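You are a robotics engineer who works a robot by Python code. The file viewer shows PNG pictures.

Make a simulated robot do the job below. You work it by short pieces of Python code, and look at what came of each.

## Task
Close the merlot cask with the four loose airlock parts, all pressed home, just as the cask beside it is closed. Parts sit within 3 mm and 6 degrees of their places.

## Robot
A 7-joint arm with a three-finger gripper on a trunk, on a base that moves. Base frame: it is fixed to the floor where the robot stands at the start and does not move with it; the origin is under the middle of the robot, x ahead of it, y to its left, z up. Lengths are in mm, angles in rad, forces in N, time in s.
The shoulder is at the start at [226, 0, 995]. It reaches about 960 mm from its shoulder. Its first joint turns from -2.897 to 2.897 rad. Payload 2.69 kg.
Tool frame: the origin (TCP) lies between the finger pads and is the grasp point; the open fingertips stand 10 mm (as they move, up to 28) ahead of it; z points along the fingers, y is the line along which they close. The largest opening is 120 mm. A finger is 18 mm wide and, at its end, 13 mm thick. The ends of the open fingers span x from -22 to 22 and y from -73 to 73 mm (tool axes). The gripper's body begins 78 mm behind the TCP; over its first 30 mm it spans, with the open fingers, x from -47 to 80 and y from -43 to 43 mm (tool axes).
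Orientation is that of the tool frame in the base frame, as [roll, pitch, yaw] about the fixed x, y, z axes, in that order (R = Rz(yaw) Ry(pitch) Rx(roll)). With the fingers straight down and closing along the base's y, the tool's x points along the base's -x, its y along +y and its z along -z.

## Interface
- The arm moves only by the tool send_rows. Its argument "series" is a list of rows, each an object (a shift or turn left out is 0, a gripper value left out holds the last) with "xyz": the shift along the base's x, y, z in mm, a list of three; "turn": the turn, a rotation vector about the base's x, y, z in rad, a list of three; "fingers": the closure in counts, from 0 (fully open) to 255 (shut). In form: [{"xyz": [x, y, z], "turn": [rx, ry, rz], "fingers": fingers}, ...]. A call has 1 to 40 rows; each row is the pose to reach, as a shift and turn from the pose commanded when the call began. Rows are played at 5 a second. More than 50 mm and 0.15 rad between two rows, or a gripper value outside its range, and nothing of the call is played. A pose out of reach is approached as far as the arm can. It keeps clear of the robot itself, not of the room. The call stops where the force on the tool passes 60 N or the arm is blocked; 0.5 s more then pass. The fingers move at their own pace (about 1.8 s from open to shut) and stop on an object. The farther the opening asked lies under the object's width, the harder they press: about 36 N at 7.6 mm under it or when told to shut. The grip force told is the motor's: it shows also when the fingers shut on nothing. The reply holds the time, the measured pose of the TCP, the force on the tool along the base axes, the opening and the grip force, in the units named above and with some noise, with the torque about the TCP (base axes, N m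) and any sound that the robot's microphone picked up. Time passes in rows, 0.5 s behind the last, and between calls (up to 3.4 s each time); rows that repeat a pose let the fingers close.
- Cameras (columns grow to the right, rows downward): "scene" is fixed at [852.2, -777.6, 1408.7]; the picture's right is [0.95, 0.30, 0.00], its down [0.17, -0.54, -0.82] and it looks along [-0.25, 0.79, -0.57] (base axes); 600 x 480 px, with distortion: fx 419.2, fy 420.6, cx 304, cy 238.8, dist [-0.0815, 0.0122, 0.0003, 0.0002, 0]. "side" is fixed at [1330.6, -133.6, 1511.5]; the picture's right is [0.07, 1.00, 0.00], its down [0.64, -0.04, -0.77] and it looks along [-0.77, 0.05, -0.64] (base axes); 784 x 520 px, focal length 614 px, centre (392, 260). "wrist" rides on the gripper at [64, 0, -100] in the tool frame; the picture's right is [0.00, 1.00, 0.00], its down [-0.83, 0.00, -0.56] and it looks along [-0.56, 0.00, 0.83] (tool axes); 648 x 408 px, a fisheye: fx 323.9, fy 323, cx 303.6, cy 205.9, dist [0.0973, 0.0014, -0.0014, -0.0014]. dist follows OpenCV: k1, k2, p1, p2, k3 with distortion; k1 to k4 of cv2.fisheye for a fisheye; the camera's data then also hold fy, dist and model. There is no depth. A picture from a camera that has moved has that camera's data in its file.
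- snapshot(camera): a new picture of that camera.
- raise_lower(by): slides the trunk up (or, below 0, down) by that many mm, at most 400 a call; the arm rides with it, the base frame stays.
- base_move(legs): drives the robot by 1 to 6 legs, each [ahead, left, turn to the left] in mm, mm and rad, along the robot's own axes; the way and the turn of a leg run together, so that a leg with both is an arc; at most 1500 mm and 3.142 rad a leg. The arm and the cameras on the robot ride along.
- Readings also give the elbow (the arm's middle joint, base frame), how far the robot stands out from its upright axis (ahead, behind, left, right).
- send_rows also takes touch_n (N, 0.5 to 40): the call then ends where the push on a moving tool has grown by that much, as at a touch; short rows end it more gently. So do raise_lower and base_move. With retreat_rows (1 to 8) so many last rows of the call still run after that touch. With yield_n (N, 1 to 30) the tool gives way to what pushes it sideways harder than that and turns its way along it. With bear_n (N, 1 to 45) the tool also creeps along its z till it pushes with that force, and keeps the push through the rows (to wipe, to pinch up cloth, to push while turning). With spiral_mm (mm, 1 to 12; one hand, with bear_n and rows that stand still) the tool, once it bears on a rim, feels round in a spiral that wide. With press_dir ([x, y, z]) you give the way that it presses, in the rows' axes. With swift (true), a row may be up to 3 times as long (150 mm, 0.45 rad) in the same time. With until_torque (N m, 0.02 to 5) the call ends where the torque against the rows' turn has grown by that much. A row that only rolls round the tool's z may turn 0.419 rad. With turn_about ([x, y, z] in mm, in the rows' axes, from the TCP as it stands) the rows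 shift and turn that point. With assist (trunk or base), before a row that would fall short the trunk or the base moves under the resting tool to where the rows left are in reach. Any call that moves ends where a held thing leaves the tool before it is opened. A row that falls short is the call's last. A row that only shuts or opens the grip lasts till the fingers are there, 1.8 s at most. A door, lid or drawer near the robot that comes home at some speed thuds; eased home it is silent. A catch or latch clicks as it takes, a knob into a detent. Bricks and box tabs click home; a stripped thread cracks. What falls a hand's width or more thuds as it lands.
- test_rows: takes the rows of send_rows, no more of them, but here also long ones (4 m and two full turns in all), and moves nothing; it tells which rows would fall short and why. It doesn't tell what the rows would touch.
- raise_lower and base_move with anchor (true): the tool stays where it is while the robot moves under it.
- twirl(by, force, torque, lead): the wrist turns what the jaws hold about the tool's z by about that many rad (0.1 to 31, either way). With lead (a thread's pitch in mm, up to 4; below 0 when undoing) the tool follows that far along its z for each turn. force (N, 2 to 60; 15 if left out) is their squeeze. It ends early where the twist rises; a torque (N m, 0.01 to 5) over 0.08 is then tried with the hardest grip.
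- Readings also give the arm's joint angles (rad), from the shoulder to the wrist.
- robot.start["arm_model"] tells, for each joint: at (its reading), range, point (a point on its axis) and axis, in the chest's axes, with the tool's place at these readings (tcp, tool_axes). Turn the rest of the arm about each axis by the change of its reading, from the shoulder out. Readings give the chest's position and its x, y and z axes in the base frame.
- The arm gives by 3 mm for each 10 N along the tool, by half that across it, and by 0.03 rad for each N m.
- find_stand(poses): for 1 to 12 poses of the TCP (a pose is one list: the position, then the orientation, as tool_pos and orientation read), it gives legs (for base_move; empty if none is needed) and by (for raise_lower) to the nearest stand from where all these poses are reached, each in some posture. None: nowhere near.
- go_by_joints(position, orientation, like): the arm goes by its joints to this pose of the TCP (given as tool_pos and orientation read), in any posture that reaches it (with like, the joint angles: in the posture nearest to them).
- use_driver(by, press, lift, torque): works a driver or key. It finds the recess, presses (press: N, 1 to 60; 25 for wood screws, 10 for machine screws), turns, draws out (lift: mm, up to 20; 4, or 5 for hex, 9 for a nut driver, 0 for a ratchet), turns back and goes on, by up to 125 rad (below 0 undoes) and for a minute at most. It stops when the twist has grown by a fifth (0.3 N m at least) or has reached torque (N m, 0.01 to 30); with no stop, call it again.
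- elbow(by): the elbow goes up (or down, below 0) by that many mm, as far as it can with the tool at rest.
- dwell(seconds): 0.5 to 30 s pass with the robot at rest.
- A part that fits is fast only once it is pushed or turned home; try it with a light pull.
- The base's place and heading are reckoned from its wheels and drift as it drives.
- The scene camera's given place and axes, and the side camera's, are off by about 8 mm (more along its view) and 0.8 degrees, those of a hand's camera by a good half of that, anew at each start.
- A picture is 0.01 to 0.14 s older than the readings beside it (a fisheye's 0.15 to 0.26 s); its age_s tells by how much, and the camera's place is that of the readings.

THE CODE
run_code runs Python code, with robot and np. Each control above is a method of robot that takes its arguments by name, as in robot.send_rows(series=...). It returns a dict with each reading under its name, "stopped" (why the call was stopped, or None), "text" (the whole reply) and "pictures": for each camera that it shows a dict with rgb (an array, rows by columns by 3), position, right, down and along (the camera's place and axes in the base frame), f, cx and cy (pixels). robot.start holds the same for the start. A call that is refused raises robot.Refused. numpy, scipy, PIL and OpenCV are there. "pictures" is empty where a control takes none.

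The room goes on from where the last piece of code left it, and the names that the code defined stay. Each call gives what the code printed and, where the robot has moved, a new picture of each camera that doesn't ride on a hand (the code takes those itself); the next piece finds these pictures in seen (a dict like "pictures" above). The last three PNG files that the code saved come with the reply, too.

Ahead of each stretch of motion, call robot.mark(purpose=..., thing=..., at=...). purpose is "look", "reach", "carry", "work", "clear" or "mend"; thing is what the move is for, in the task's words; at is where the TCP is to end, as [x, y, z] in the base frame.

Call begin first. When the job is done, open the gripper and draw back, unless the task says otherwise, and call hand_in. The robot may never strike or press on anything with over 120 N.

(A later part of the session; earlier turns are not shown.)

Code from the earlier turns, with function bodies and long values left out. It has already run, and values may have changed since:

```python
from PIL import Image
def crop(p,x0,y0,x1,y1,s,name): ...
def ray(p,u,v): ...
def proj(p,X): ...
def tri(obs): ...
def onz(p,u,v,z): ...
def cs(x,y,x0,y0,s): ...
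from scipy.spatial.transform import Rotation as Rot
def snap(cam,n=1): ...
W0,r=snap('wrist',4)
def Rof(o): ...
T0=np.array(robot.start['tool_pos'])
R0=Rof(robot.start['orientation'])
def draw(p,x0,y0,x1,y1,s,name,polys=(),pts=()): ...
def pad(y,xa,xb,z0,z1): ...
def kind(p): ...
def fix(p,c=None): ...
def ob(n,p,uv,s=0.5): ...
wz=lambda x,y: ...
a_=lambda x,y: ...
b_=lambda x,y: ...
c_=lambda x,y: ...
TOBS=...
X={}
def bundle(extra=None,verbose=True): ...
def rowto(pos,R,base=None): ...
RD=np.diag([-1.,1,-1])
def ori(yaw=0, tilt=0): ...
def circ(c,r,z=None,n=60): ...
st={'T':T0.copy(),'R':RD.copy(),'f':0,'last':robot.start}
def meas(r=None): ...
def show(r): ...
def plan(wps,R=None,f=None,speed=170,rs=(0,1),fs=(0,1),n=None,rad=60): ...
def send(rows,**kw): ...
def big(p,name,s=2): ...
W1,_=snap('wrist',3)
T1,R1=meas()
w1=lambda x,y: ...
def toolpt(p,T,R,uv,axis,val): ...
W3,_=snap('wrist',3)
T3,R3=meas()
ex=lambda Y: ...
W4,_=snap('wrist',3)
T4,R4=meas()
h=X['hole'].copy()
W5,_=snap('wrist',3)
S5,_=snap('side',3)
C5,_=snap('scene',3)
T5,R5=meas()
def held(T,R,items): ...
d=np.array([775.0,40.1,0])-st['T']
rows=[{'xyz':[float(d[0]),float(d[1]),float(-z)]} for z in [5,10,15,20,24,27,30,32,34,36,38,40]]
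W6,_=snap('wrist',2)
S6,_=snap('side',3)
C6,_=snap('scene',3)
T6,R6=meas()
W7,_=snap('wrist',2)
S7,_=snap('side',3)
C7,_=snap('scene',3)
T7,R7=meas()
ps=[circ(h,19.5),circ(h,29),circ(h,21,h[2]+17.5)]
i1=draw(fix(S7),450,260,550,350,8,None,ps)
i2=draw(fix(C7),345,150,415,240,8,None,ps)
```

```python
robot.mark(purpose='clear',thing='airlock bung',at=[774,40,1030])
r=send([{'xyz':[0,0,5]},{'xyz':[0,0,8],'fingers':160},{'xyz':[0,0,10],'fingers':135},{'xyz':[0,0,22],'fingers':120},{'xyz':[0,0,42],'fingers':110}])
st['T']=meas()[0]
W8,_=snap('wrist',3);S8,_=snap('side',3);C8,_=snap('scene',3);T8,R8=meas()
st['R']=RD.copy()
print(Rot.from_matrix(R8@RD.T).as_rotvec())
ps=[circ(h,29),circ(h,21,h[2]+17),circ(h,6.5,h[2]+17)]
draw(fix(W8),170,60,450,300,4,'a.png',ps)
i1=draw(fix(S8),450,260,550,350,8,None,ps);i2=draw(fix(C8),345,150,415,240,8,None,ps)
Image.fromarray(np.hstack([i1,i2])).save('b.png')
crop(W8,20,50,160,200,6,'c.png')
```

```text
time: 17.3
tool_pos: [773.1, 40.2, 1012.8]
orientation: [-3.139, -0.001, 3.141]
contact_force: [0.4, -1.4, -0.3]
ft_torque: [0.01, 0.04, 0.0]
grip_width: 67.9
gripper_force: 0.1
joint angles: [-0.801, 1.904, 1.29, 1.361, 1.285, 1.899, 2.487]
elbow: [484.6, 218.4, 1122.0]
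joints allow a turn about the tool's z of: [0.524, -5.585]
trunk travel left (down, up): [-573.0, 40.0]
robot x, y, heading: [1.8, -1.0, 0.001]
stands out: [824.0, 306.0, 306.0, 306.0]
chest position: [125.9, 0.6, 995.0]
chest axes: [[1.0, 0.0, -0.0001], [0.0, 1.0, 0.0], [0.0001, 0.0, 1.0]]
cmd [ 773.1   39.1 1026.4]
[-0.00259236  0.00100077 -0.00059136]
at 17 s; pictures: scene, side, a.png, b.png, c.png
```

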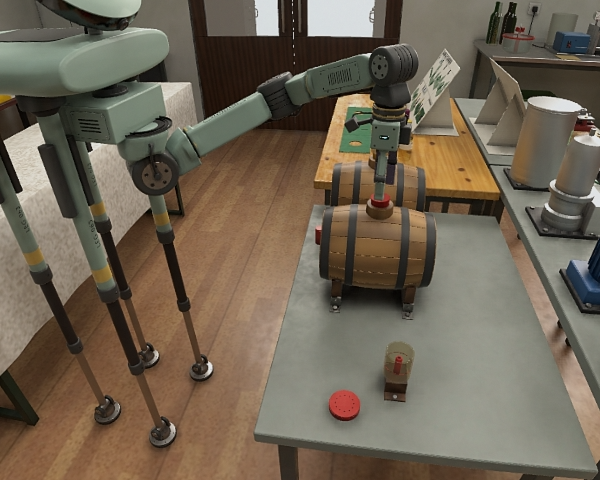

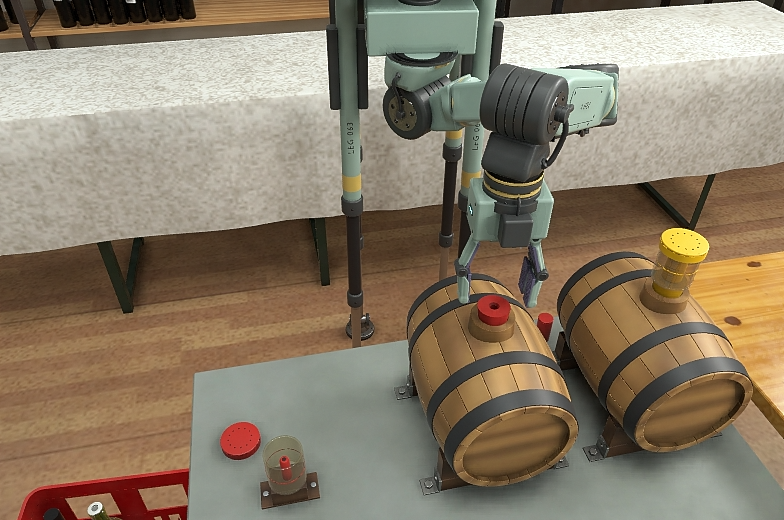

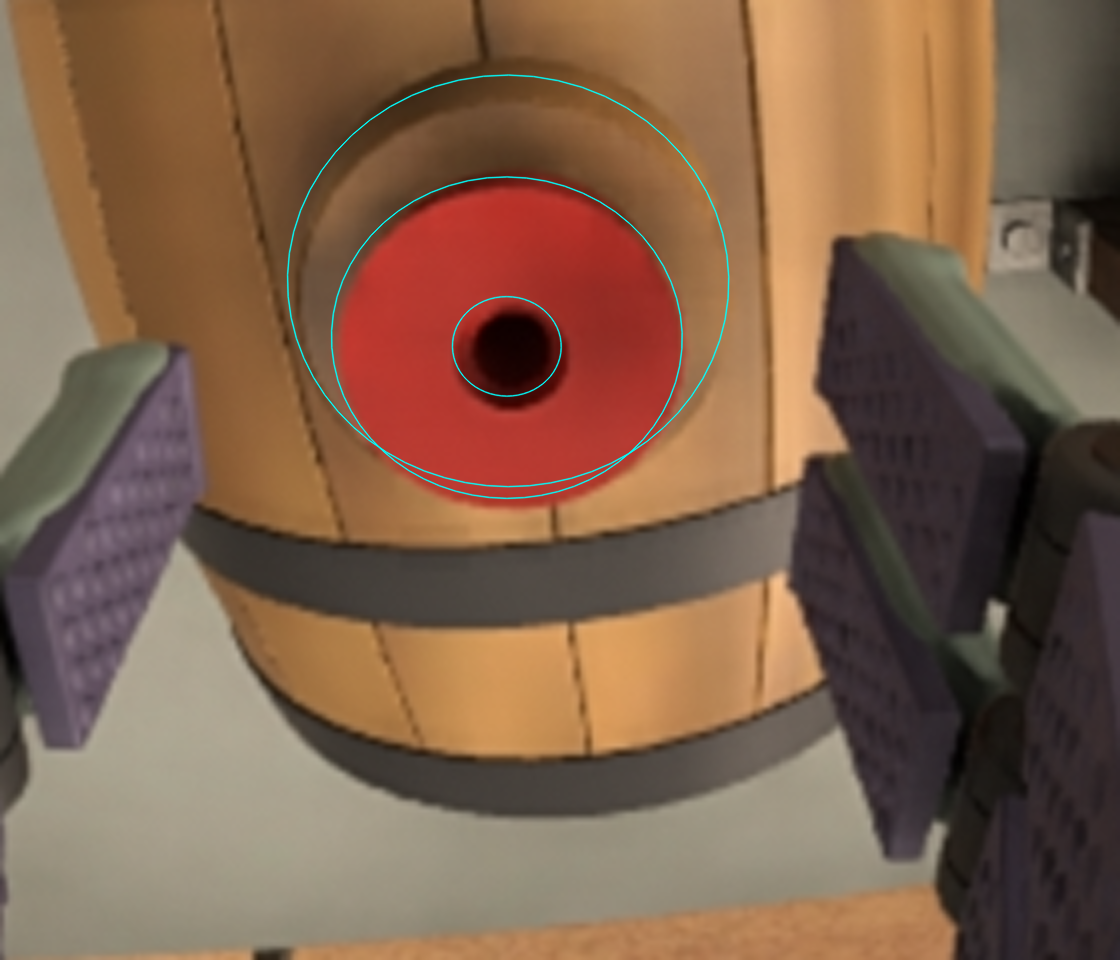

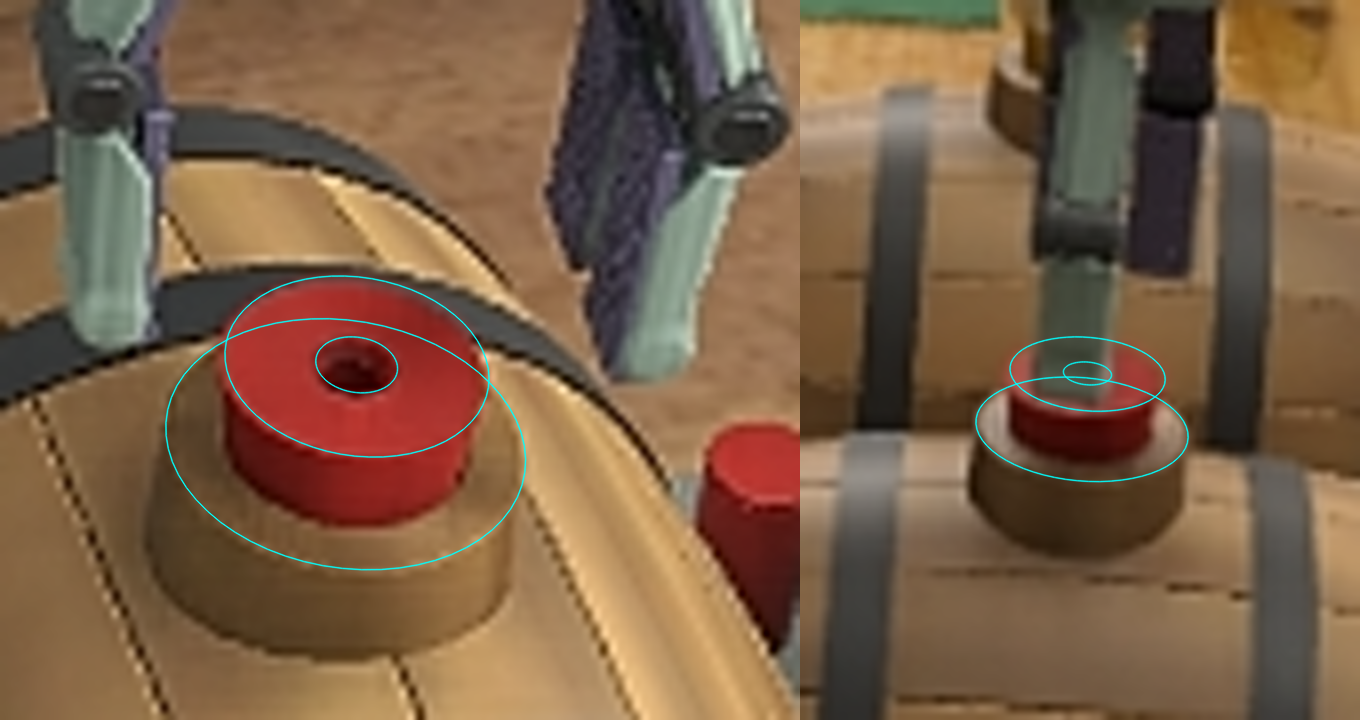

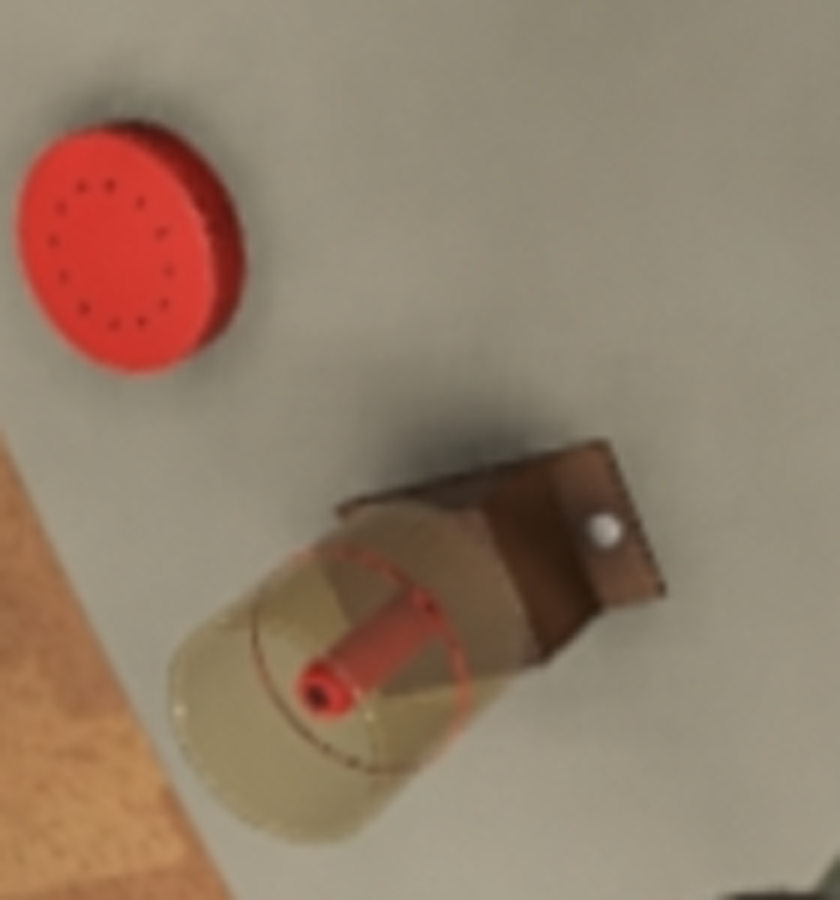

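```python
rs=[robot.snapshot(camera='wrist')['pictures']['wrist'] for _ in range(8)]
print(np.array([np.r_[q['position'],q['along']] for q in rs]))
print(W8['position'],W8['along'])
for Wk,Tk,Rk in [(W0,T0,R0),(W1,T1,R1),(W3,T3,R3),(W4,T4,R4),(W5,T5,R5),(W6,T6,R6),(W8,T8,R8)]:
    print((Rk.T@(Wk['position']-Tk)).round(1),(Rk.T@Wk['along']).round(4),(Rk.T@Wk['right']).round(4))
```

```text
[[ 7.1050e+02  4.0200e+01  1.1121e+03  5.5600e-01  4.0000e-04 -8.3120e-01]
 [ 7.1050e+02  4.0200e+01  1.1121e+03  5.5600e-01  4.0000e-04 -8.3120e-01]
 [ 7.1050e+02  4.0200e+01  1.1121e+03  5.5600e-01  4.0000e-04 -8.3120e-01]
 [ 7.1050e+02  4.0200e+01  1.1121e+03  5.5600e-01  4.0000e-04 -8.3120e-01]
 [ 7.1050e+02  4.0200e+01  1.1121e+03  5.5600e-01  4.0000e-04 -8.3120e-01]
 [ 7.1050e+02  4.0200e+01  1.1121e+03  5.5600e-01  4.0000e-04 -8.3120e-01]
 [ 7.1050e+02  4.0200e+01  1.1121e+03  5.5600e-01  4.0000e-04 -8.3120e-01]
 [ 7.1050e+02  4.0200e+01  1.1121e+03  5.5600e-01  4.0000e-04 -8.3120e-01]]
[ 710.5   40.2 1112.1] [ 5.560e-01  4.000e-04 -8.312e-01]
[ 64.7  -0.6 -97.6] [-0.5567  0.0045  0.8307] [ 6.8e-03  1.0e+00 -7.0e-04]
[  64.9   -1.  -101. ] [-0.5566  0.0032  0.8308] [0.0076 1.     0.0012]
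[ 62.5  -0.6 -98.3] [-0.5542  0.0018  0.8323] [ 2.5e-03  1.0e+00 -4.0e-04]
[ 64.5  -0.5 -99.5] [-0.5556  0.0017  0.8316] [ 2.5e-03  1.0e+00 -4.0e-04]
[  63.6   -0.9 -101.4] [-0.5576  0.0023  0.8302] [ 0.0026  1.     -0.001 ]
[ 63.6   0.1 -98.6] [-5.540e-01  6.000e-04  8.326e-01] [1.4e-03 1.0e+00 3.0e-04]
[ 62.7  -0.3 -99.2] [-0.5568  0.0029  0.8306] [ 4.e-03  1.e+00 -9.e-04]
at 17 s; pictures: none, as the robot has not moved
```

```python
CT=np.array([64.1,-.5,-99.7])
al=np.array([-.5558,.0024,.8312]);al/=np.linalg.norm(al);ri=np.array([.0039,1,-.0003]);ri-=al*(ri@al);ri/=np.linalg.norm(ri)
RCT=np.stack([ri,np.cross(al,ri),al],1)
def tcp(p):
    Rc=np.stack([p['right'],p['down'],p['along']],1);U,_,Vt=np.linalg.svd(Rc);R=U@Vt@RCT.T
    return np.array(p['position'])-R@CT,R
T0c,R0c=tcp(W0);print(T0c,tcp(W8)[0])
TOBS=[(t,u,p,T0c,R0c,uv_,s*(1.5 if p is W0 else 1)) for t,u,p,T,R,uv_,s in TOBS]
w8=lambda x,y:cs(x,y,20,50,6)
ob('lid top',W8,w8(112,254),.5);ob('screw2',W8,w8(603,528),.5);ob('tube top',W8,w8(317,695),.5)
ob('bung in',W8,cs(512,358,170,60,4),.5);ob('bung in',S8,cs(355,368,450,260,8),.3);ob('bung in',C8,cs(1085-800,375,345,150,8),.7)
ob('bung held',W5,cs(508,431,170,60,4),.5);ob('bung held',S5,cs(376,209,450,260,8),.3)
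ob('bung2',W4,cs(507,431,170,60,4),.5)
T5c,R5c=tcp(W5);T4c,R4c=tcp(W4)
def ex(Y): return np.r_[(Y['bung2'][2]-Y['bung top'][2])/.1,(Y['bung in']-Y['hole'])[:2]/.3,(R5c.T@(Y['bung held']-T5c)-R4c.T@(Y['bung2']-T4c))/.3,(R5c.T@(Y['bung held']-T5c))[:2]/.5]
bundle(ex)
print('bung in tool',R5c.T@(X['bung held']-T5c))
st['T']=np.array([775.0,40.1,tcp(W8)[0][2]])
t=X['tube top']
rows=plan([(790,10,1030),(835,-130,1000),(t[0],t[1],890),(t[0],t[1],855)],f=85,speed=190)
print(robot.test_rows(series=rows)['text'])
```

```text
[ 414.10170735 -253.82714536  998.00148972] [ 774.61678746   40.4661284  1012.40989647]
bell [601.1 188.3 764.8] [3.2 2.1 3.4]
body rim [ 868.6 -240.8  809.4] [0.9 0.7 1.1]
boltB [873.7 -45.6 721.5] [0.9 0.8 1. ]
boltF [706.7 -69.1 721.6] [0.6 0.8 0.9]
bung held [ 774.3   40.3 1001.2] [0.3 0.3 0.8]
bung in [776.2  40.6 968.7] [0.4 0.3 0.9]
bung top [ 715.3 -172.1  749.9] [0.5 0.4 0.7]
bung2 [ 641.7 -138.9  749.9] [0.4 0.3 0.7]
corner [ 643.2 -413.2  714.5] [1.  1.  1.5]
hole [776.2  40.6 952.5] [0.5 0.4 1.1]
lid top [ 785.6 -318.8  729.5] [0.6 0.6 0.9]
screw [ 873.8 -273.6  722.5] [0.8 0.8 0.9]
screw2 [ 864.7 -208.   722.5] [0.7 0.5 0.8]
tube top [ 869.2 -240.8  795.6] [0.6 0.6 0.9]
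yellow lid [ 738.9  291.  1032.4] [1.8 1.8 1.8]
wrist [ 2.1  1.8 -1.2] [-0.33  0.52 -0.21]
side [ 0.4  4.1 -9.7] [ 0.36  0.33 -0.07]
scene [ 3.4 -3.1 -3.7] [-0.11  0.23  0.93]
L 46.894809036066746 cost 31.72724283481933 [(('boltF', 'wrist'), array([1.8, 0. ])), (('lid top', 'wrist'), array([ 1.6, -0.2])), (('boltF', 'wrist'), array([-1.8,  0. ])), (((-9, -60, 10), 'wrist'), array([1.2, 1.8]))]
bung in tool [ 0.02697474  0.10073249 20.89063528]
every row is in reach
at 17 s; pictures: scene, side
```

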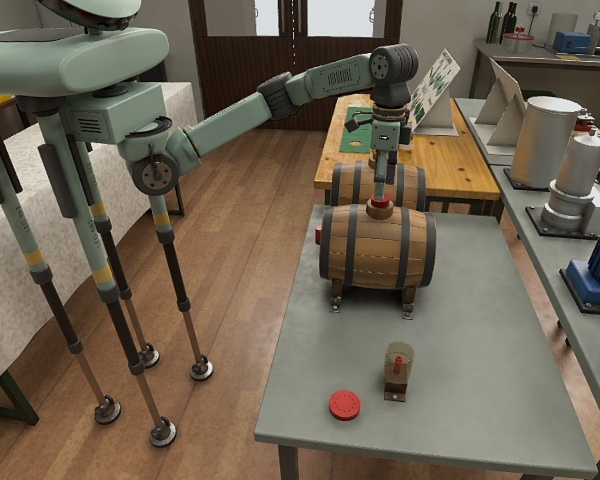

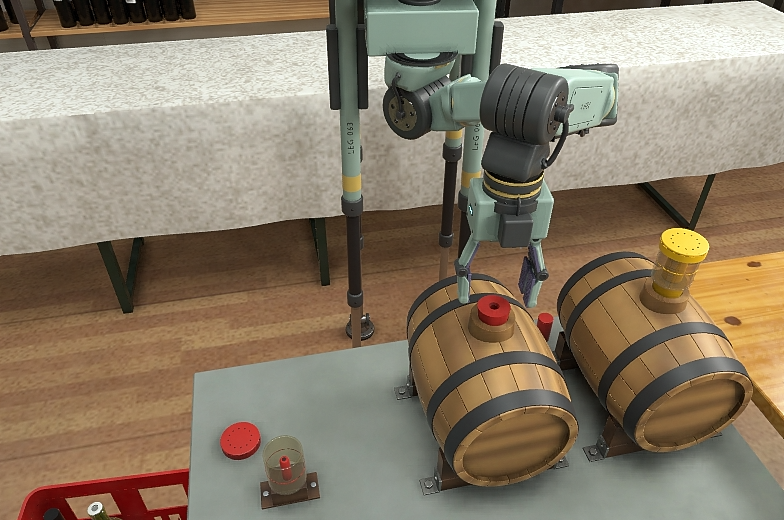

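```python
robot.mark(purpose='reach',thing='airlock body',at=[t[0],t[1],797])
r=send(rows)
def look(n=3):
    W,_=snap('wrist',n);S_,_=snap('side',n);C_,_=snap('scene',n);T,R=tcp(W)
    print('tcp by camera',T.round(1),Rot.from_matrix(R@RD.T).as_rotvec().round(4));return W,S_,C_,T,R
def views(W,S_,C_,ps,c,name='b.png',half=60,pts=()):
    out=[]
    for p,s in((S_,7),(C_,10)):
        q=fix(p);u,v=proj(q,c)[0];k=int(half*7/s);x0=int(u-k*.8);y0=int(min(v-k,p['rgb'].shape[0]-2*k))
        im=draw(q,x0,y0,x0+int(1.6*k),y0+2*k,s,None,ps,pts);out.append(im);print(kind(p),'crop',x0,y0,s,'width',im.shape[1])
    hh=min(i.shape[0] for i in out);Image.fromarray(np.hstack([i[:hh] for i in out])).save(name)
W9,S9,C9,T9,R9=look()
br=X['body rim'];ps=[circ(t,26,br[2]),circ(t,26,br[2]-60),circ(t,5)]
draw(fix(W9),170,40,450,280,4,'a.png',ps)
views(W9,S9,C9,ps,br,pts=[T9])
```

```text
time: 19.8
tool_pos: [866.2, -241.7, 855.4]
orientation: [-3.14, -0.002, 3.139]
contact_force: [0.3, 0.2, 0.8]
ft_torque: [-0.01, -0.01, 0.0]
grip_width: 79.3
gripper_force: 0.1
joint angles: [-0.037, 1.716, 1.562, 0.785, 1.471, 1.681, 2.389]
elbow: [584.7, -21.3, 1048.0]
joints allow a turn about the tool's z of: [0.524, -5.411]
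trunk travel left (down, up): [-573.0, 40.0]
robot x, y, heading: [1.8, -1.0, 0.001]
stands out: [919.0, 306.0, 306.0, 306.0]
chest position: [125.9, 0.6, 995.0]
chest axes: [[1.0, 0.0, -0.0001], [0.0, 1.0, 0.0], [0.0001, 0.0, 1.0]]
cmd [ 869.2 -240.8  855. ]
tcp by camera [ 867.2 -241.4  854.4] [-0.0017  0.0049 -0.0015]
side crop 234 392 7 width 672
scene crop 366 309 10 width 670
at 20 s; pictures: scene, side, a.png, b.png
```

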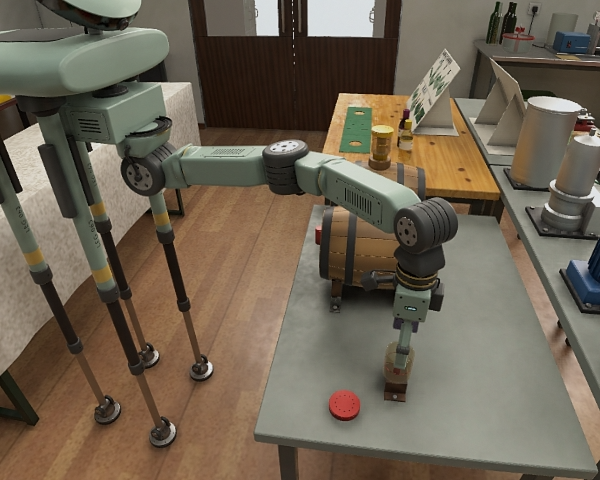

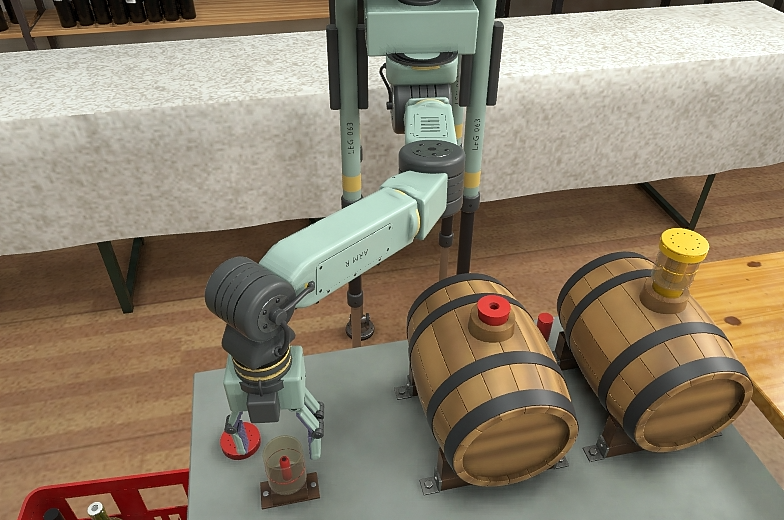

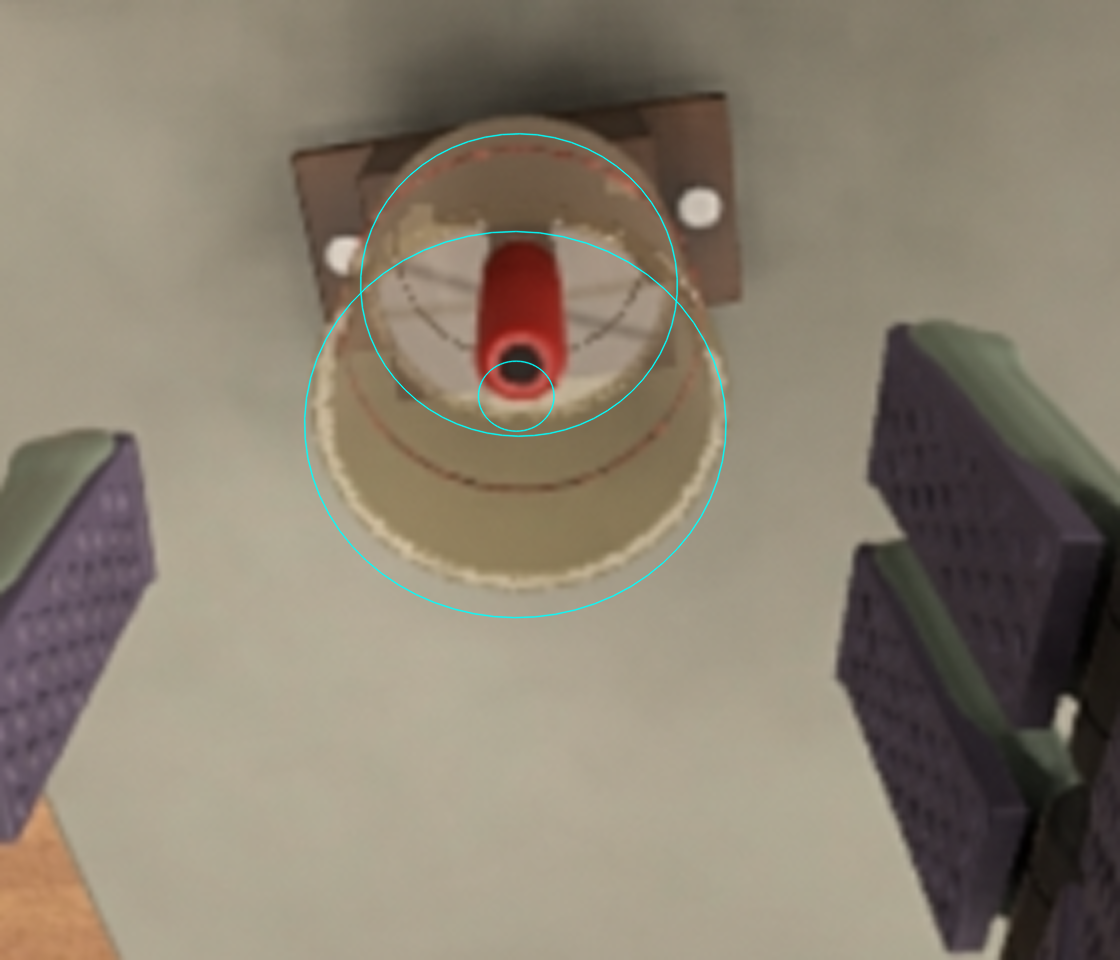

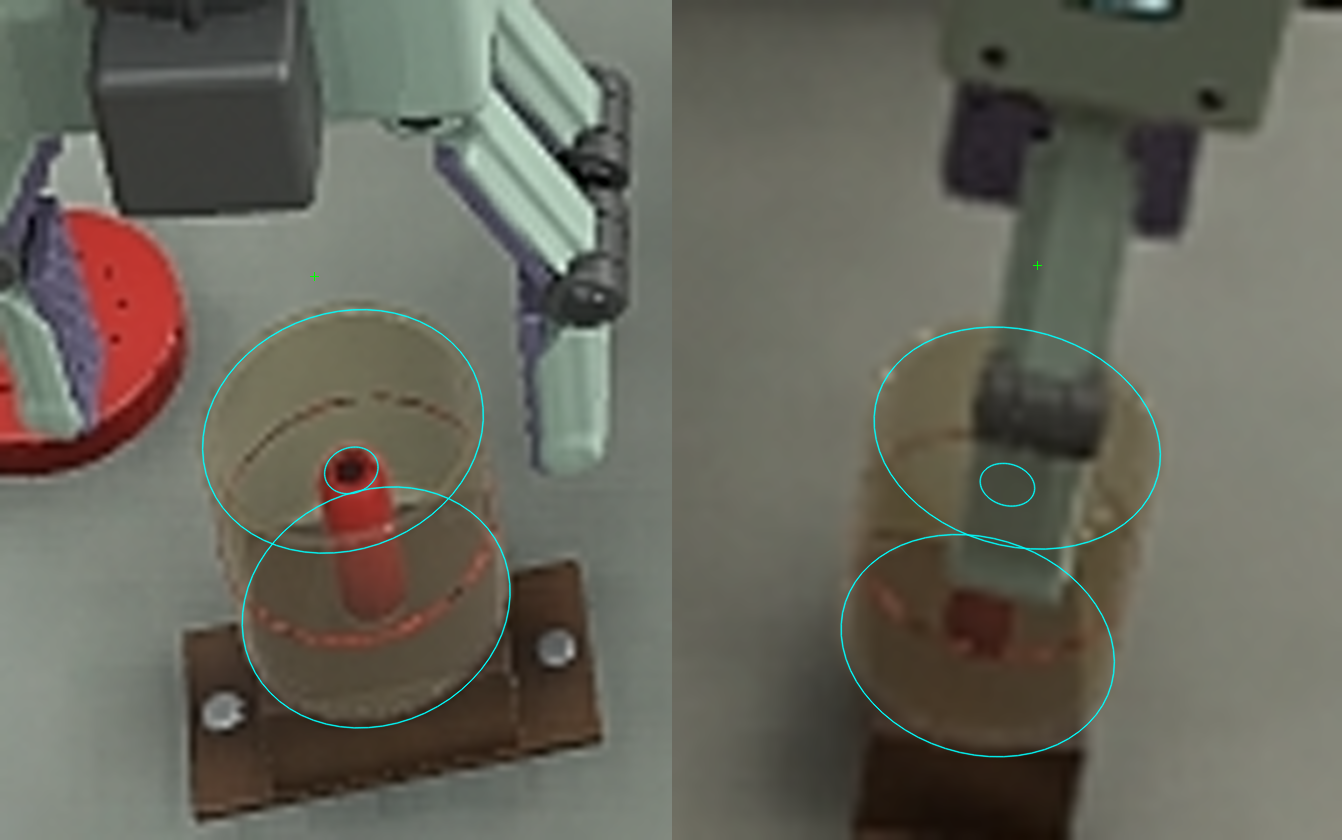

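```python
W9b,_=snap('wrist',2);print(tcp(W9b)[0])
w9=lambda x,y:cs(x,y,170,40,4)
for n,uv_ in [('screw',w9(343,255)),('screw2',w9(699,207)),('tube top',w9(520,365))]:
    print(n,onz(fix(W9),*uv_,X[n][2]).round(1),X[n].round(1))
def tipz(w): return 28-(60-np.sqrt(3600-(w/2-17.2)**2))
def fingers(T,R,w):
    z=tipz(w);out=[]
    for y0,y1,xa,xb in [(-w/2,-w/2-13,-9,9),(w/2,w/2+13,4,22),(w/2,w/2+13,-22,-4)]:
        out.append(pad(y0,xa,xb,z-46,z)@R.T+T)
        out.append(np.array([[xa,y0,z],[xb,y0,z],[xb,y1,z],[xa,y1,z],[xa,y0,z]])@R.T+T)
    return out
views(W9,S9,C9,fingers(T9,R9,79.3),T9-[0,0,10],half=65)
draw(fix(W9b),130,40,490,300,3,'a.png',fingers(T9,R9,79.3),pts=[X['screw'],X['screw2'],t])
views(W8,S8,C8,fingers(*tcp(W8),67.9),tcp(W8)[0]-[0,0,10],name='c.png',half=65)
```

```text
[ 867.21304067 -241.36269746  854.38762705]
screw [ 870.5 -273.2  722.5] [ 873.8 -273.6  722.5]
screw2 [ 861.  -208.5  722.5] [ 864.7 -208.   722.5]
tube top [ 864.8 -240.3  795.6] [ 869.2 -240.8  795.6]
side crop 227 370 7 width 728
scene crop 365 293 10 width 720
side crop 444 220 7 width 728
scene crop 345 137 10 width 720
at 20 s; pictures: b.png, a.png, c.png
```

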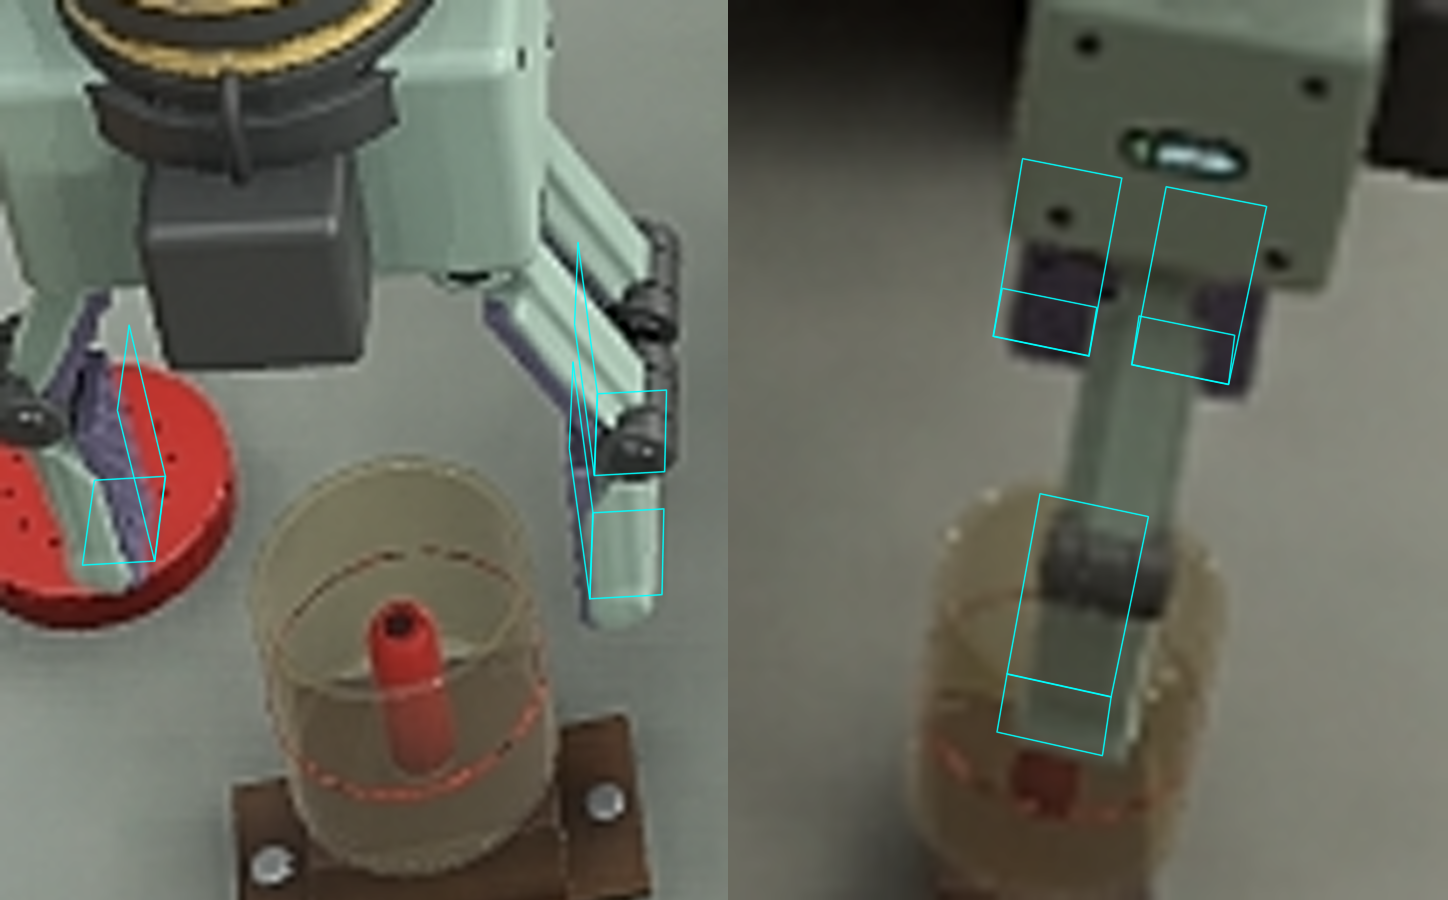

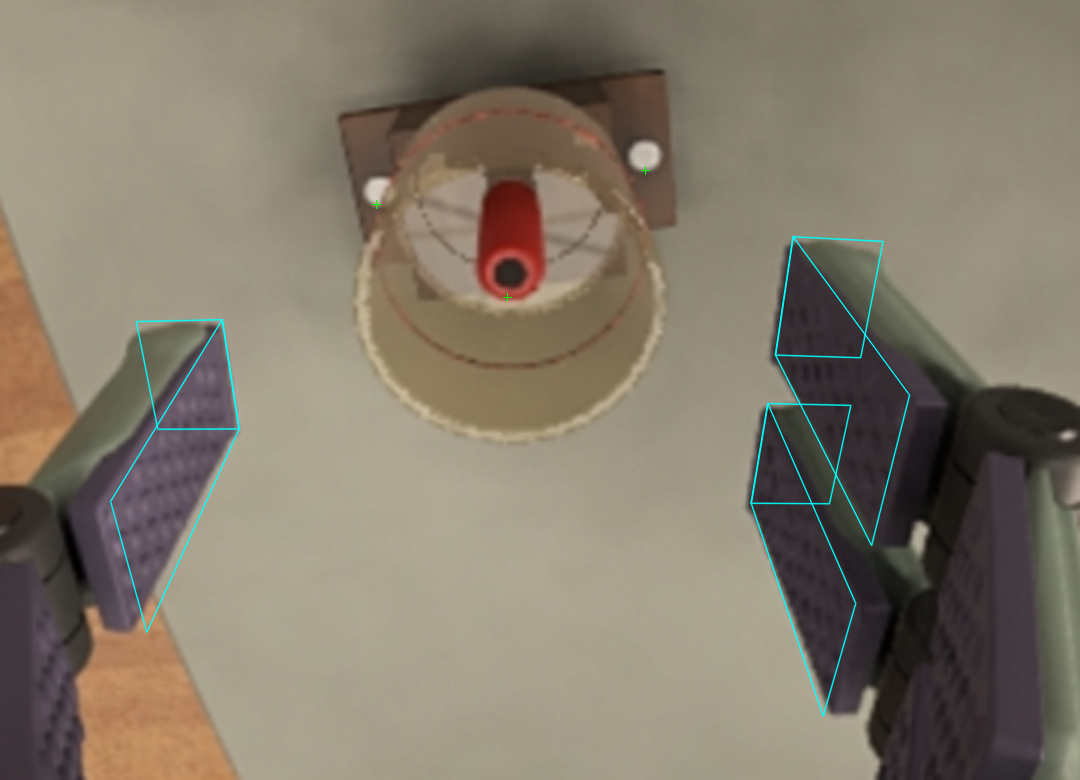

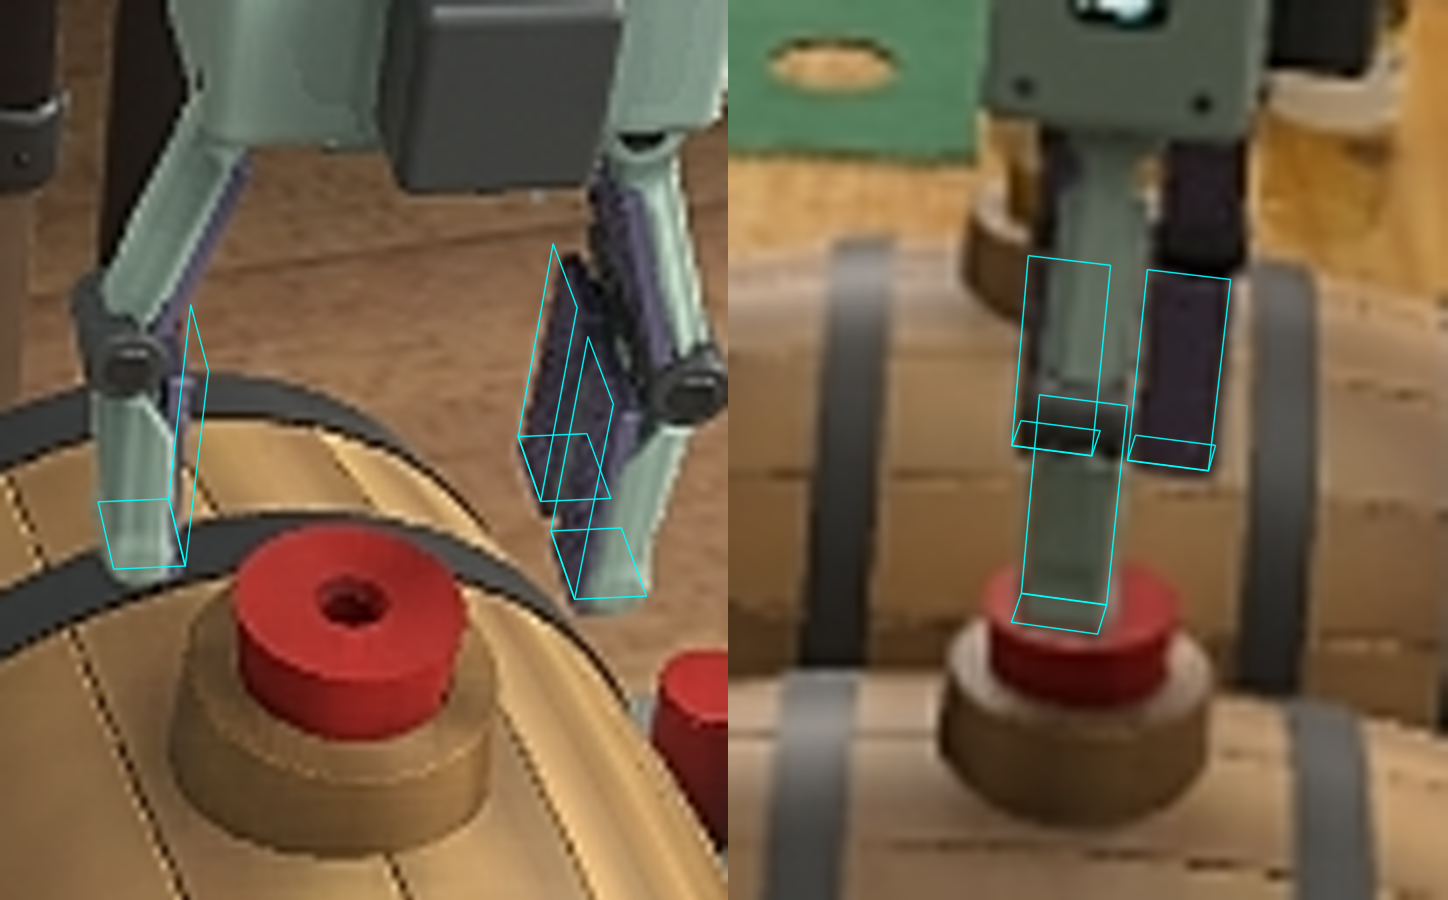

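```python
g=st['T']+[-2.0,.8,0];g[2]=798
rows=plan([(g[0],g[1],835),g],speed=90,f=110,rad=10)
rows+=[dict(rows[-1],fingers=172),dict(rows[-1],fingers=172)]
r=send(rows)
W10,S10,C10,T10,R10=look()
ps=held(T10,R10,[(26,-13),(26,47),(5,1)])
draw(fix(W10),130,80,490,380,3,'a.png',ps)
views(W10,S10,C10,ps,T10-[0,0,10],half=65)
```

```text
time: 22.2
tool_pos: [865.2, -239.5, 798.0]
orientation: [-3.138, 0.0, 3.139]
contact_force: [0.1, 0.1, 0.0]
mean force: [0.15, 0.32, -0.24]
ft_torque: [0.0, -0.01, -0.02]
grip_width: 51.4
gripper_force: 35.3
joint angles: [-0.066, 1.642, 1.593, 0.846, 1.501, 1.602, 2.363]
elbow: [586.5, -10.0, 1021.1]
joints allow a turn about the tool's z of: [0.524, -5.411]
trunk travel left (down, up): [-573.0, 40.0]
robot x, y, heading: [1.8, -1.0, 0.001]
stands out: [918.0, 306.0, 306.0, 306.0]
chest position: [125.8, 0.6, 995.0]
chest axes: [[1.0, 0.0, 0.0], [0.0, 1.0, 0.0], [0.0, 0.0, 1.0]]
cmd [ 867.2 -240.   798. ]
tcp by camera [ 867.7 -239.8  798.7] [-0.0028  0.0016 -0.0001]
side crop 233 390 7 width 728
scene crop 361 313 10 width 720
at 22 s; pictures: scene, side, a.png, b.png
```

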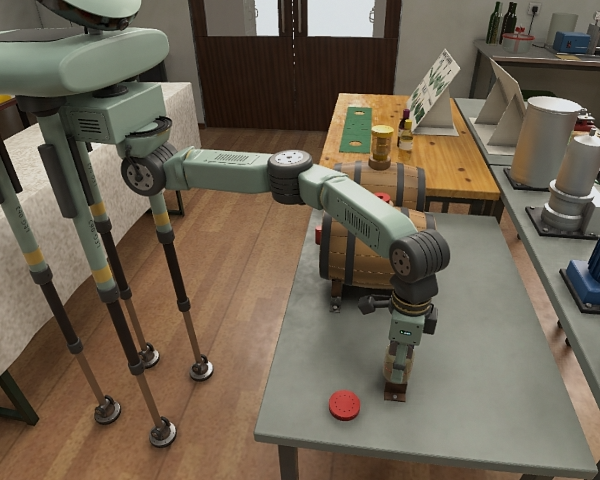

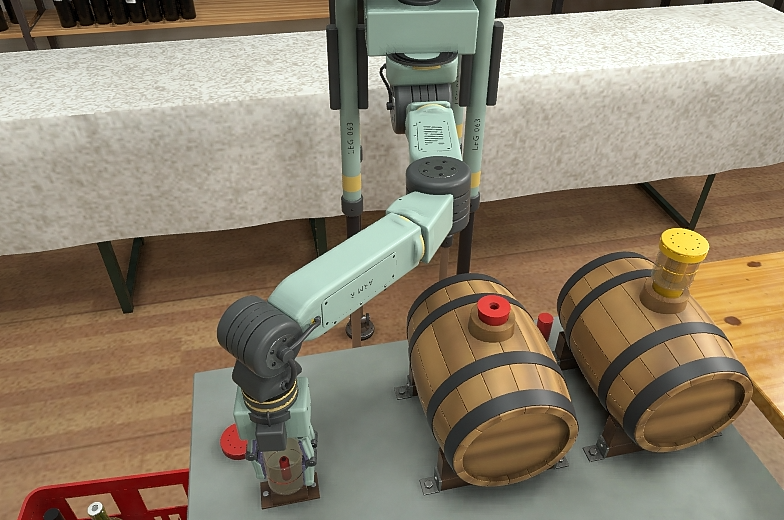

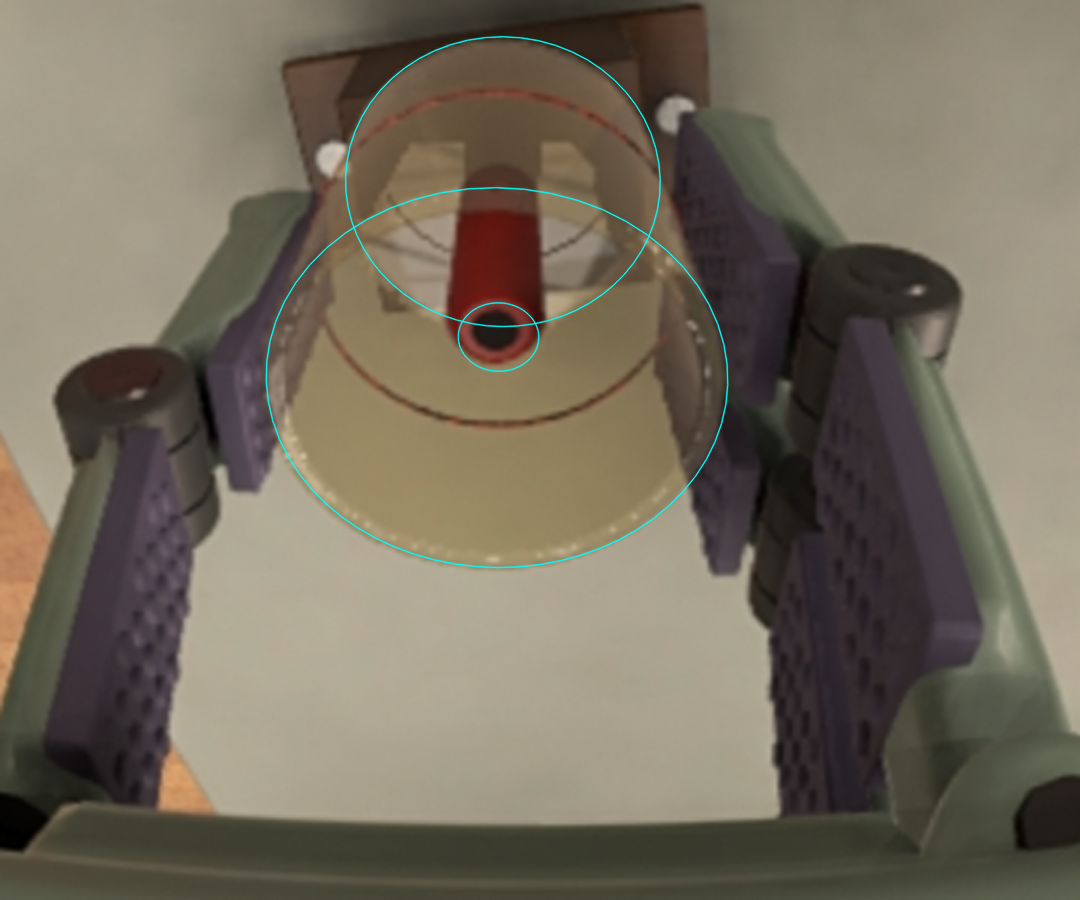

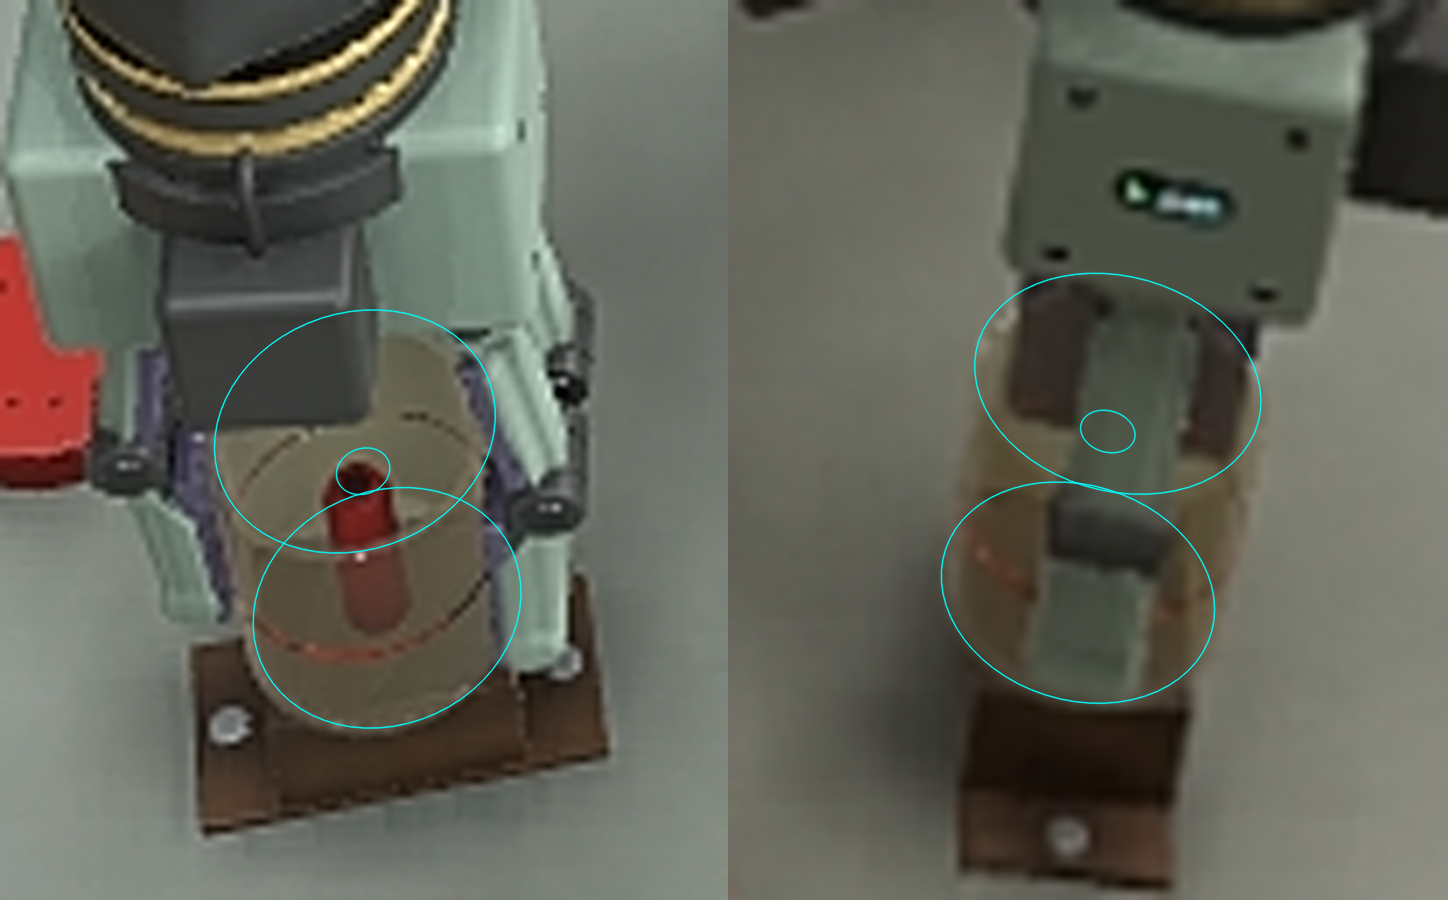

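```python
robot.mark(purpose='carry',thing='airlock body',at=[775.5,40.3,1017])
p0=st['T'].copy()
rows=plan([(p0[0],p0[1],895),(795,-70,1080),(775.5,40.3,1082),(775.5,40.3,1062)],speed=170,rad=55)
print(robot.test_rows(series=rows)['text'],[np.round(q['xyz']).tolist() for q in rows[:5]])
r=send(rows)
W11,S11,C11,T11,R11=look()
bi=X['bung in']
ps=held(T11,R11,[(26,-13),(26,47),(5,75)])+[circ(bi,6.5)]
draw(fix(W11),130,40,490,340,3,'a.png',ps)
views(W11,S11,C11,[],T11-[0,0,60],half=60,pts=[T11-[0,0,75],bi])
```

```text
every row is in reach [[0.0, 0.0, 9.0], [0.0, 0.0, 31.0], [-1.0, 2.0, 69.0], [-6.0, 13.0, 104.0], [-14.0, 33.0, 133.0]]
time: 25.6
tool_pos: [775.3, 40.4, 1061.5]
orientation: [-3.138, 0.0, 3.139]
contact_force: [0.5, 0.4, 0.1]
ft_torque: [0.03, 0.01, 0.04]
grip_width: 51.4
gripper_force: 36.5
joint angles: [-0.754, 1.969, 1.258, 1.234, 1.267, 1.977, 2.536]
elbow: [487.8, 200.7, 1145.1]
joints allow a turn about the tool's z of: [0.349, -5.585]
trunk travel left (down, up): [-573.0, 40.0]
robot x, y, heading: [1.8, -1.0, 0.001]
stands out: [826.0, 306.0, 306.0, 306.0]
chest position: [125.9, 0.6, 995.0]
chest axes: [[1.0, 0.0, -0.0001], [0.0, 1.0, 0.0], [0.0001, 0.0, 1.0]]
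cmd [ 775.5   40.3 1062. ]
tcp by camera [ 775.8   41.1 1061.8] [-0.0006  0.0014 -0.0008]
side crop 449 226 7 width 672
scene crop 348 140 10 width 670
at 26 s; pictures: scene, side, a.png, b.png
```

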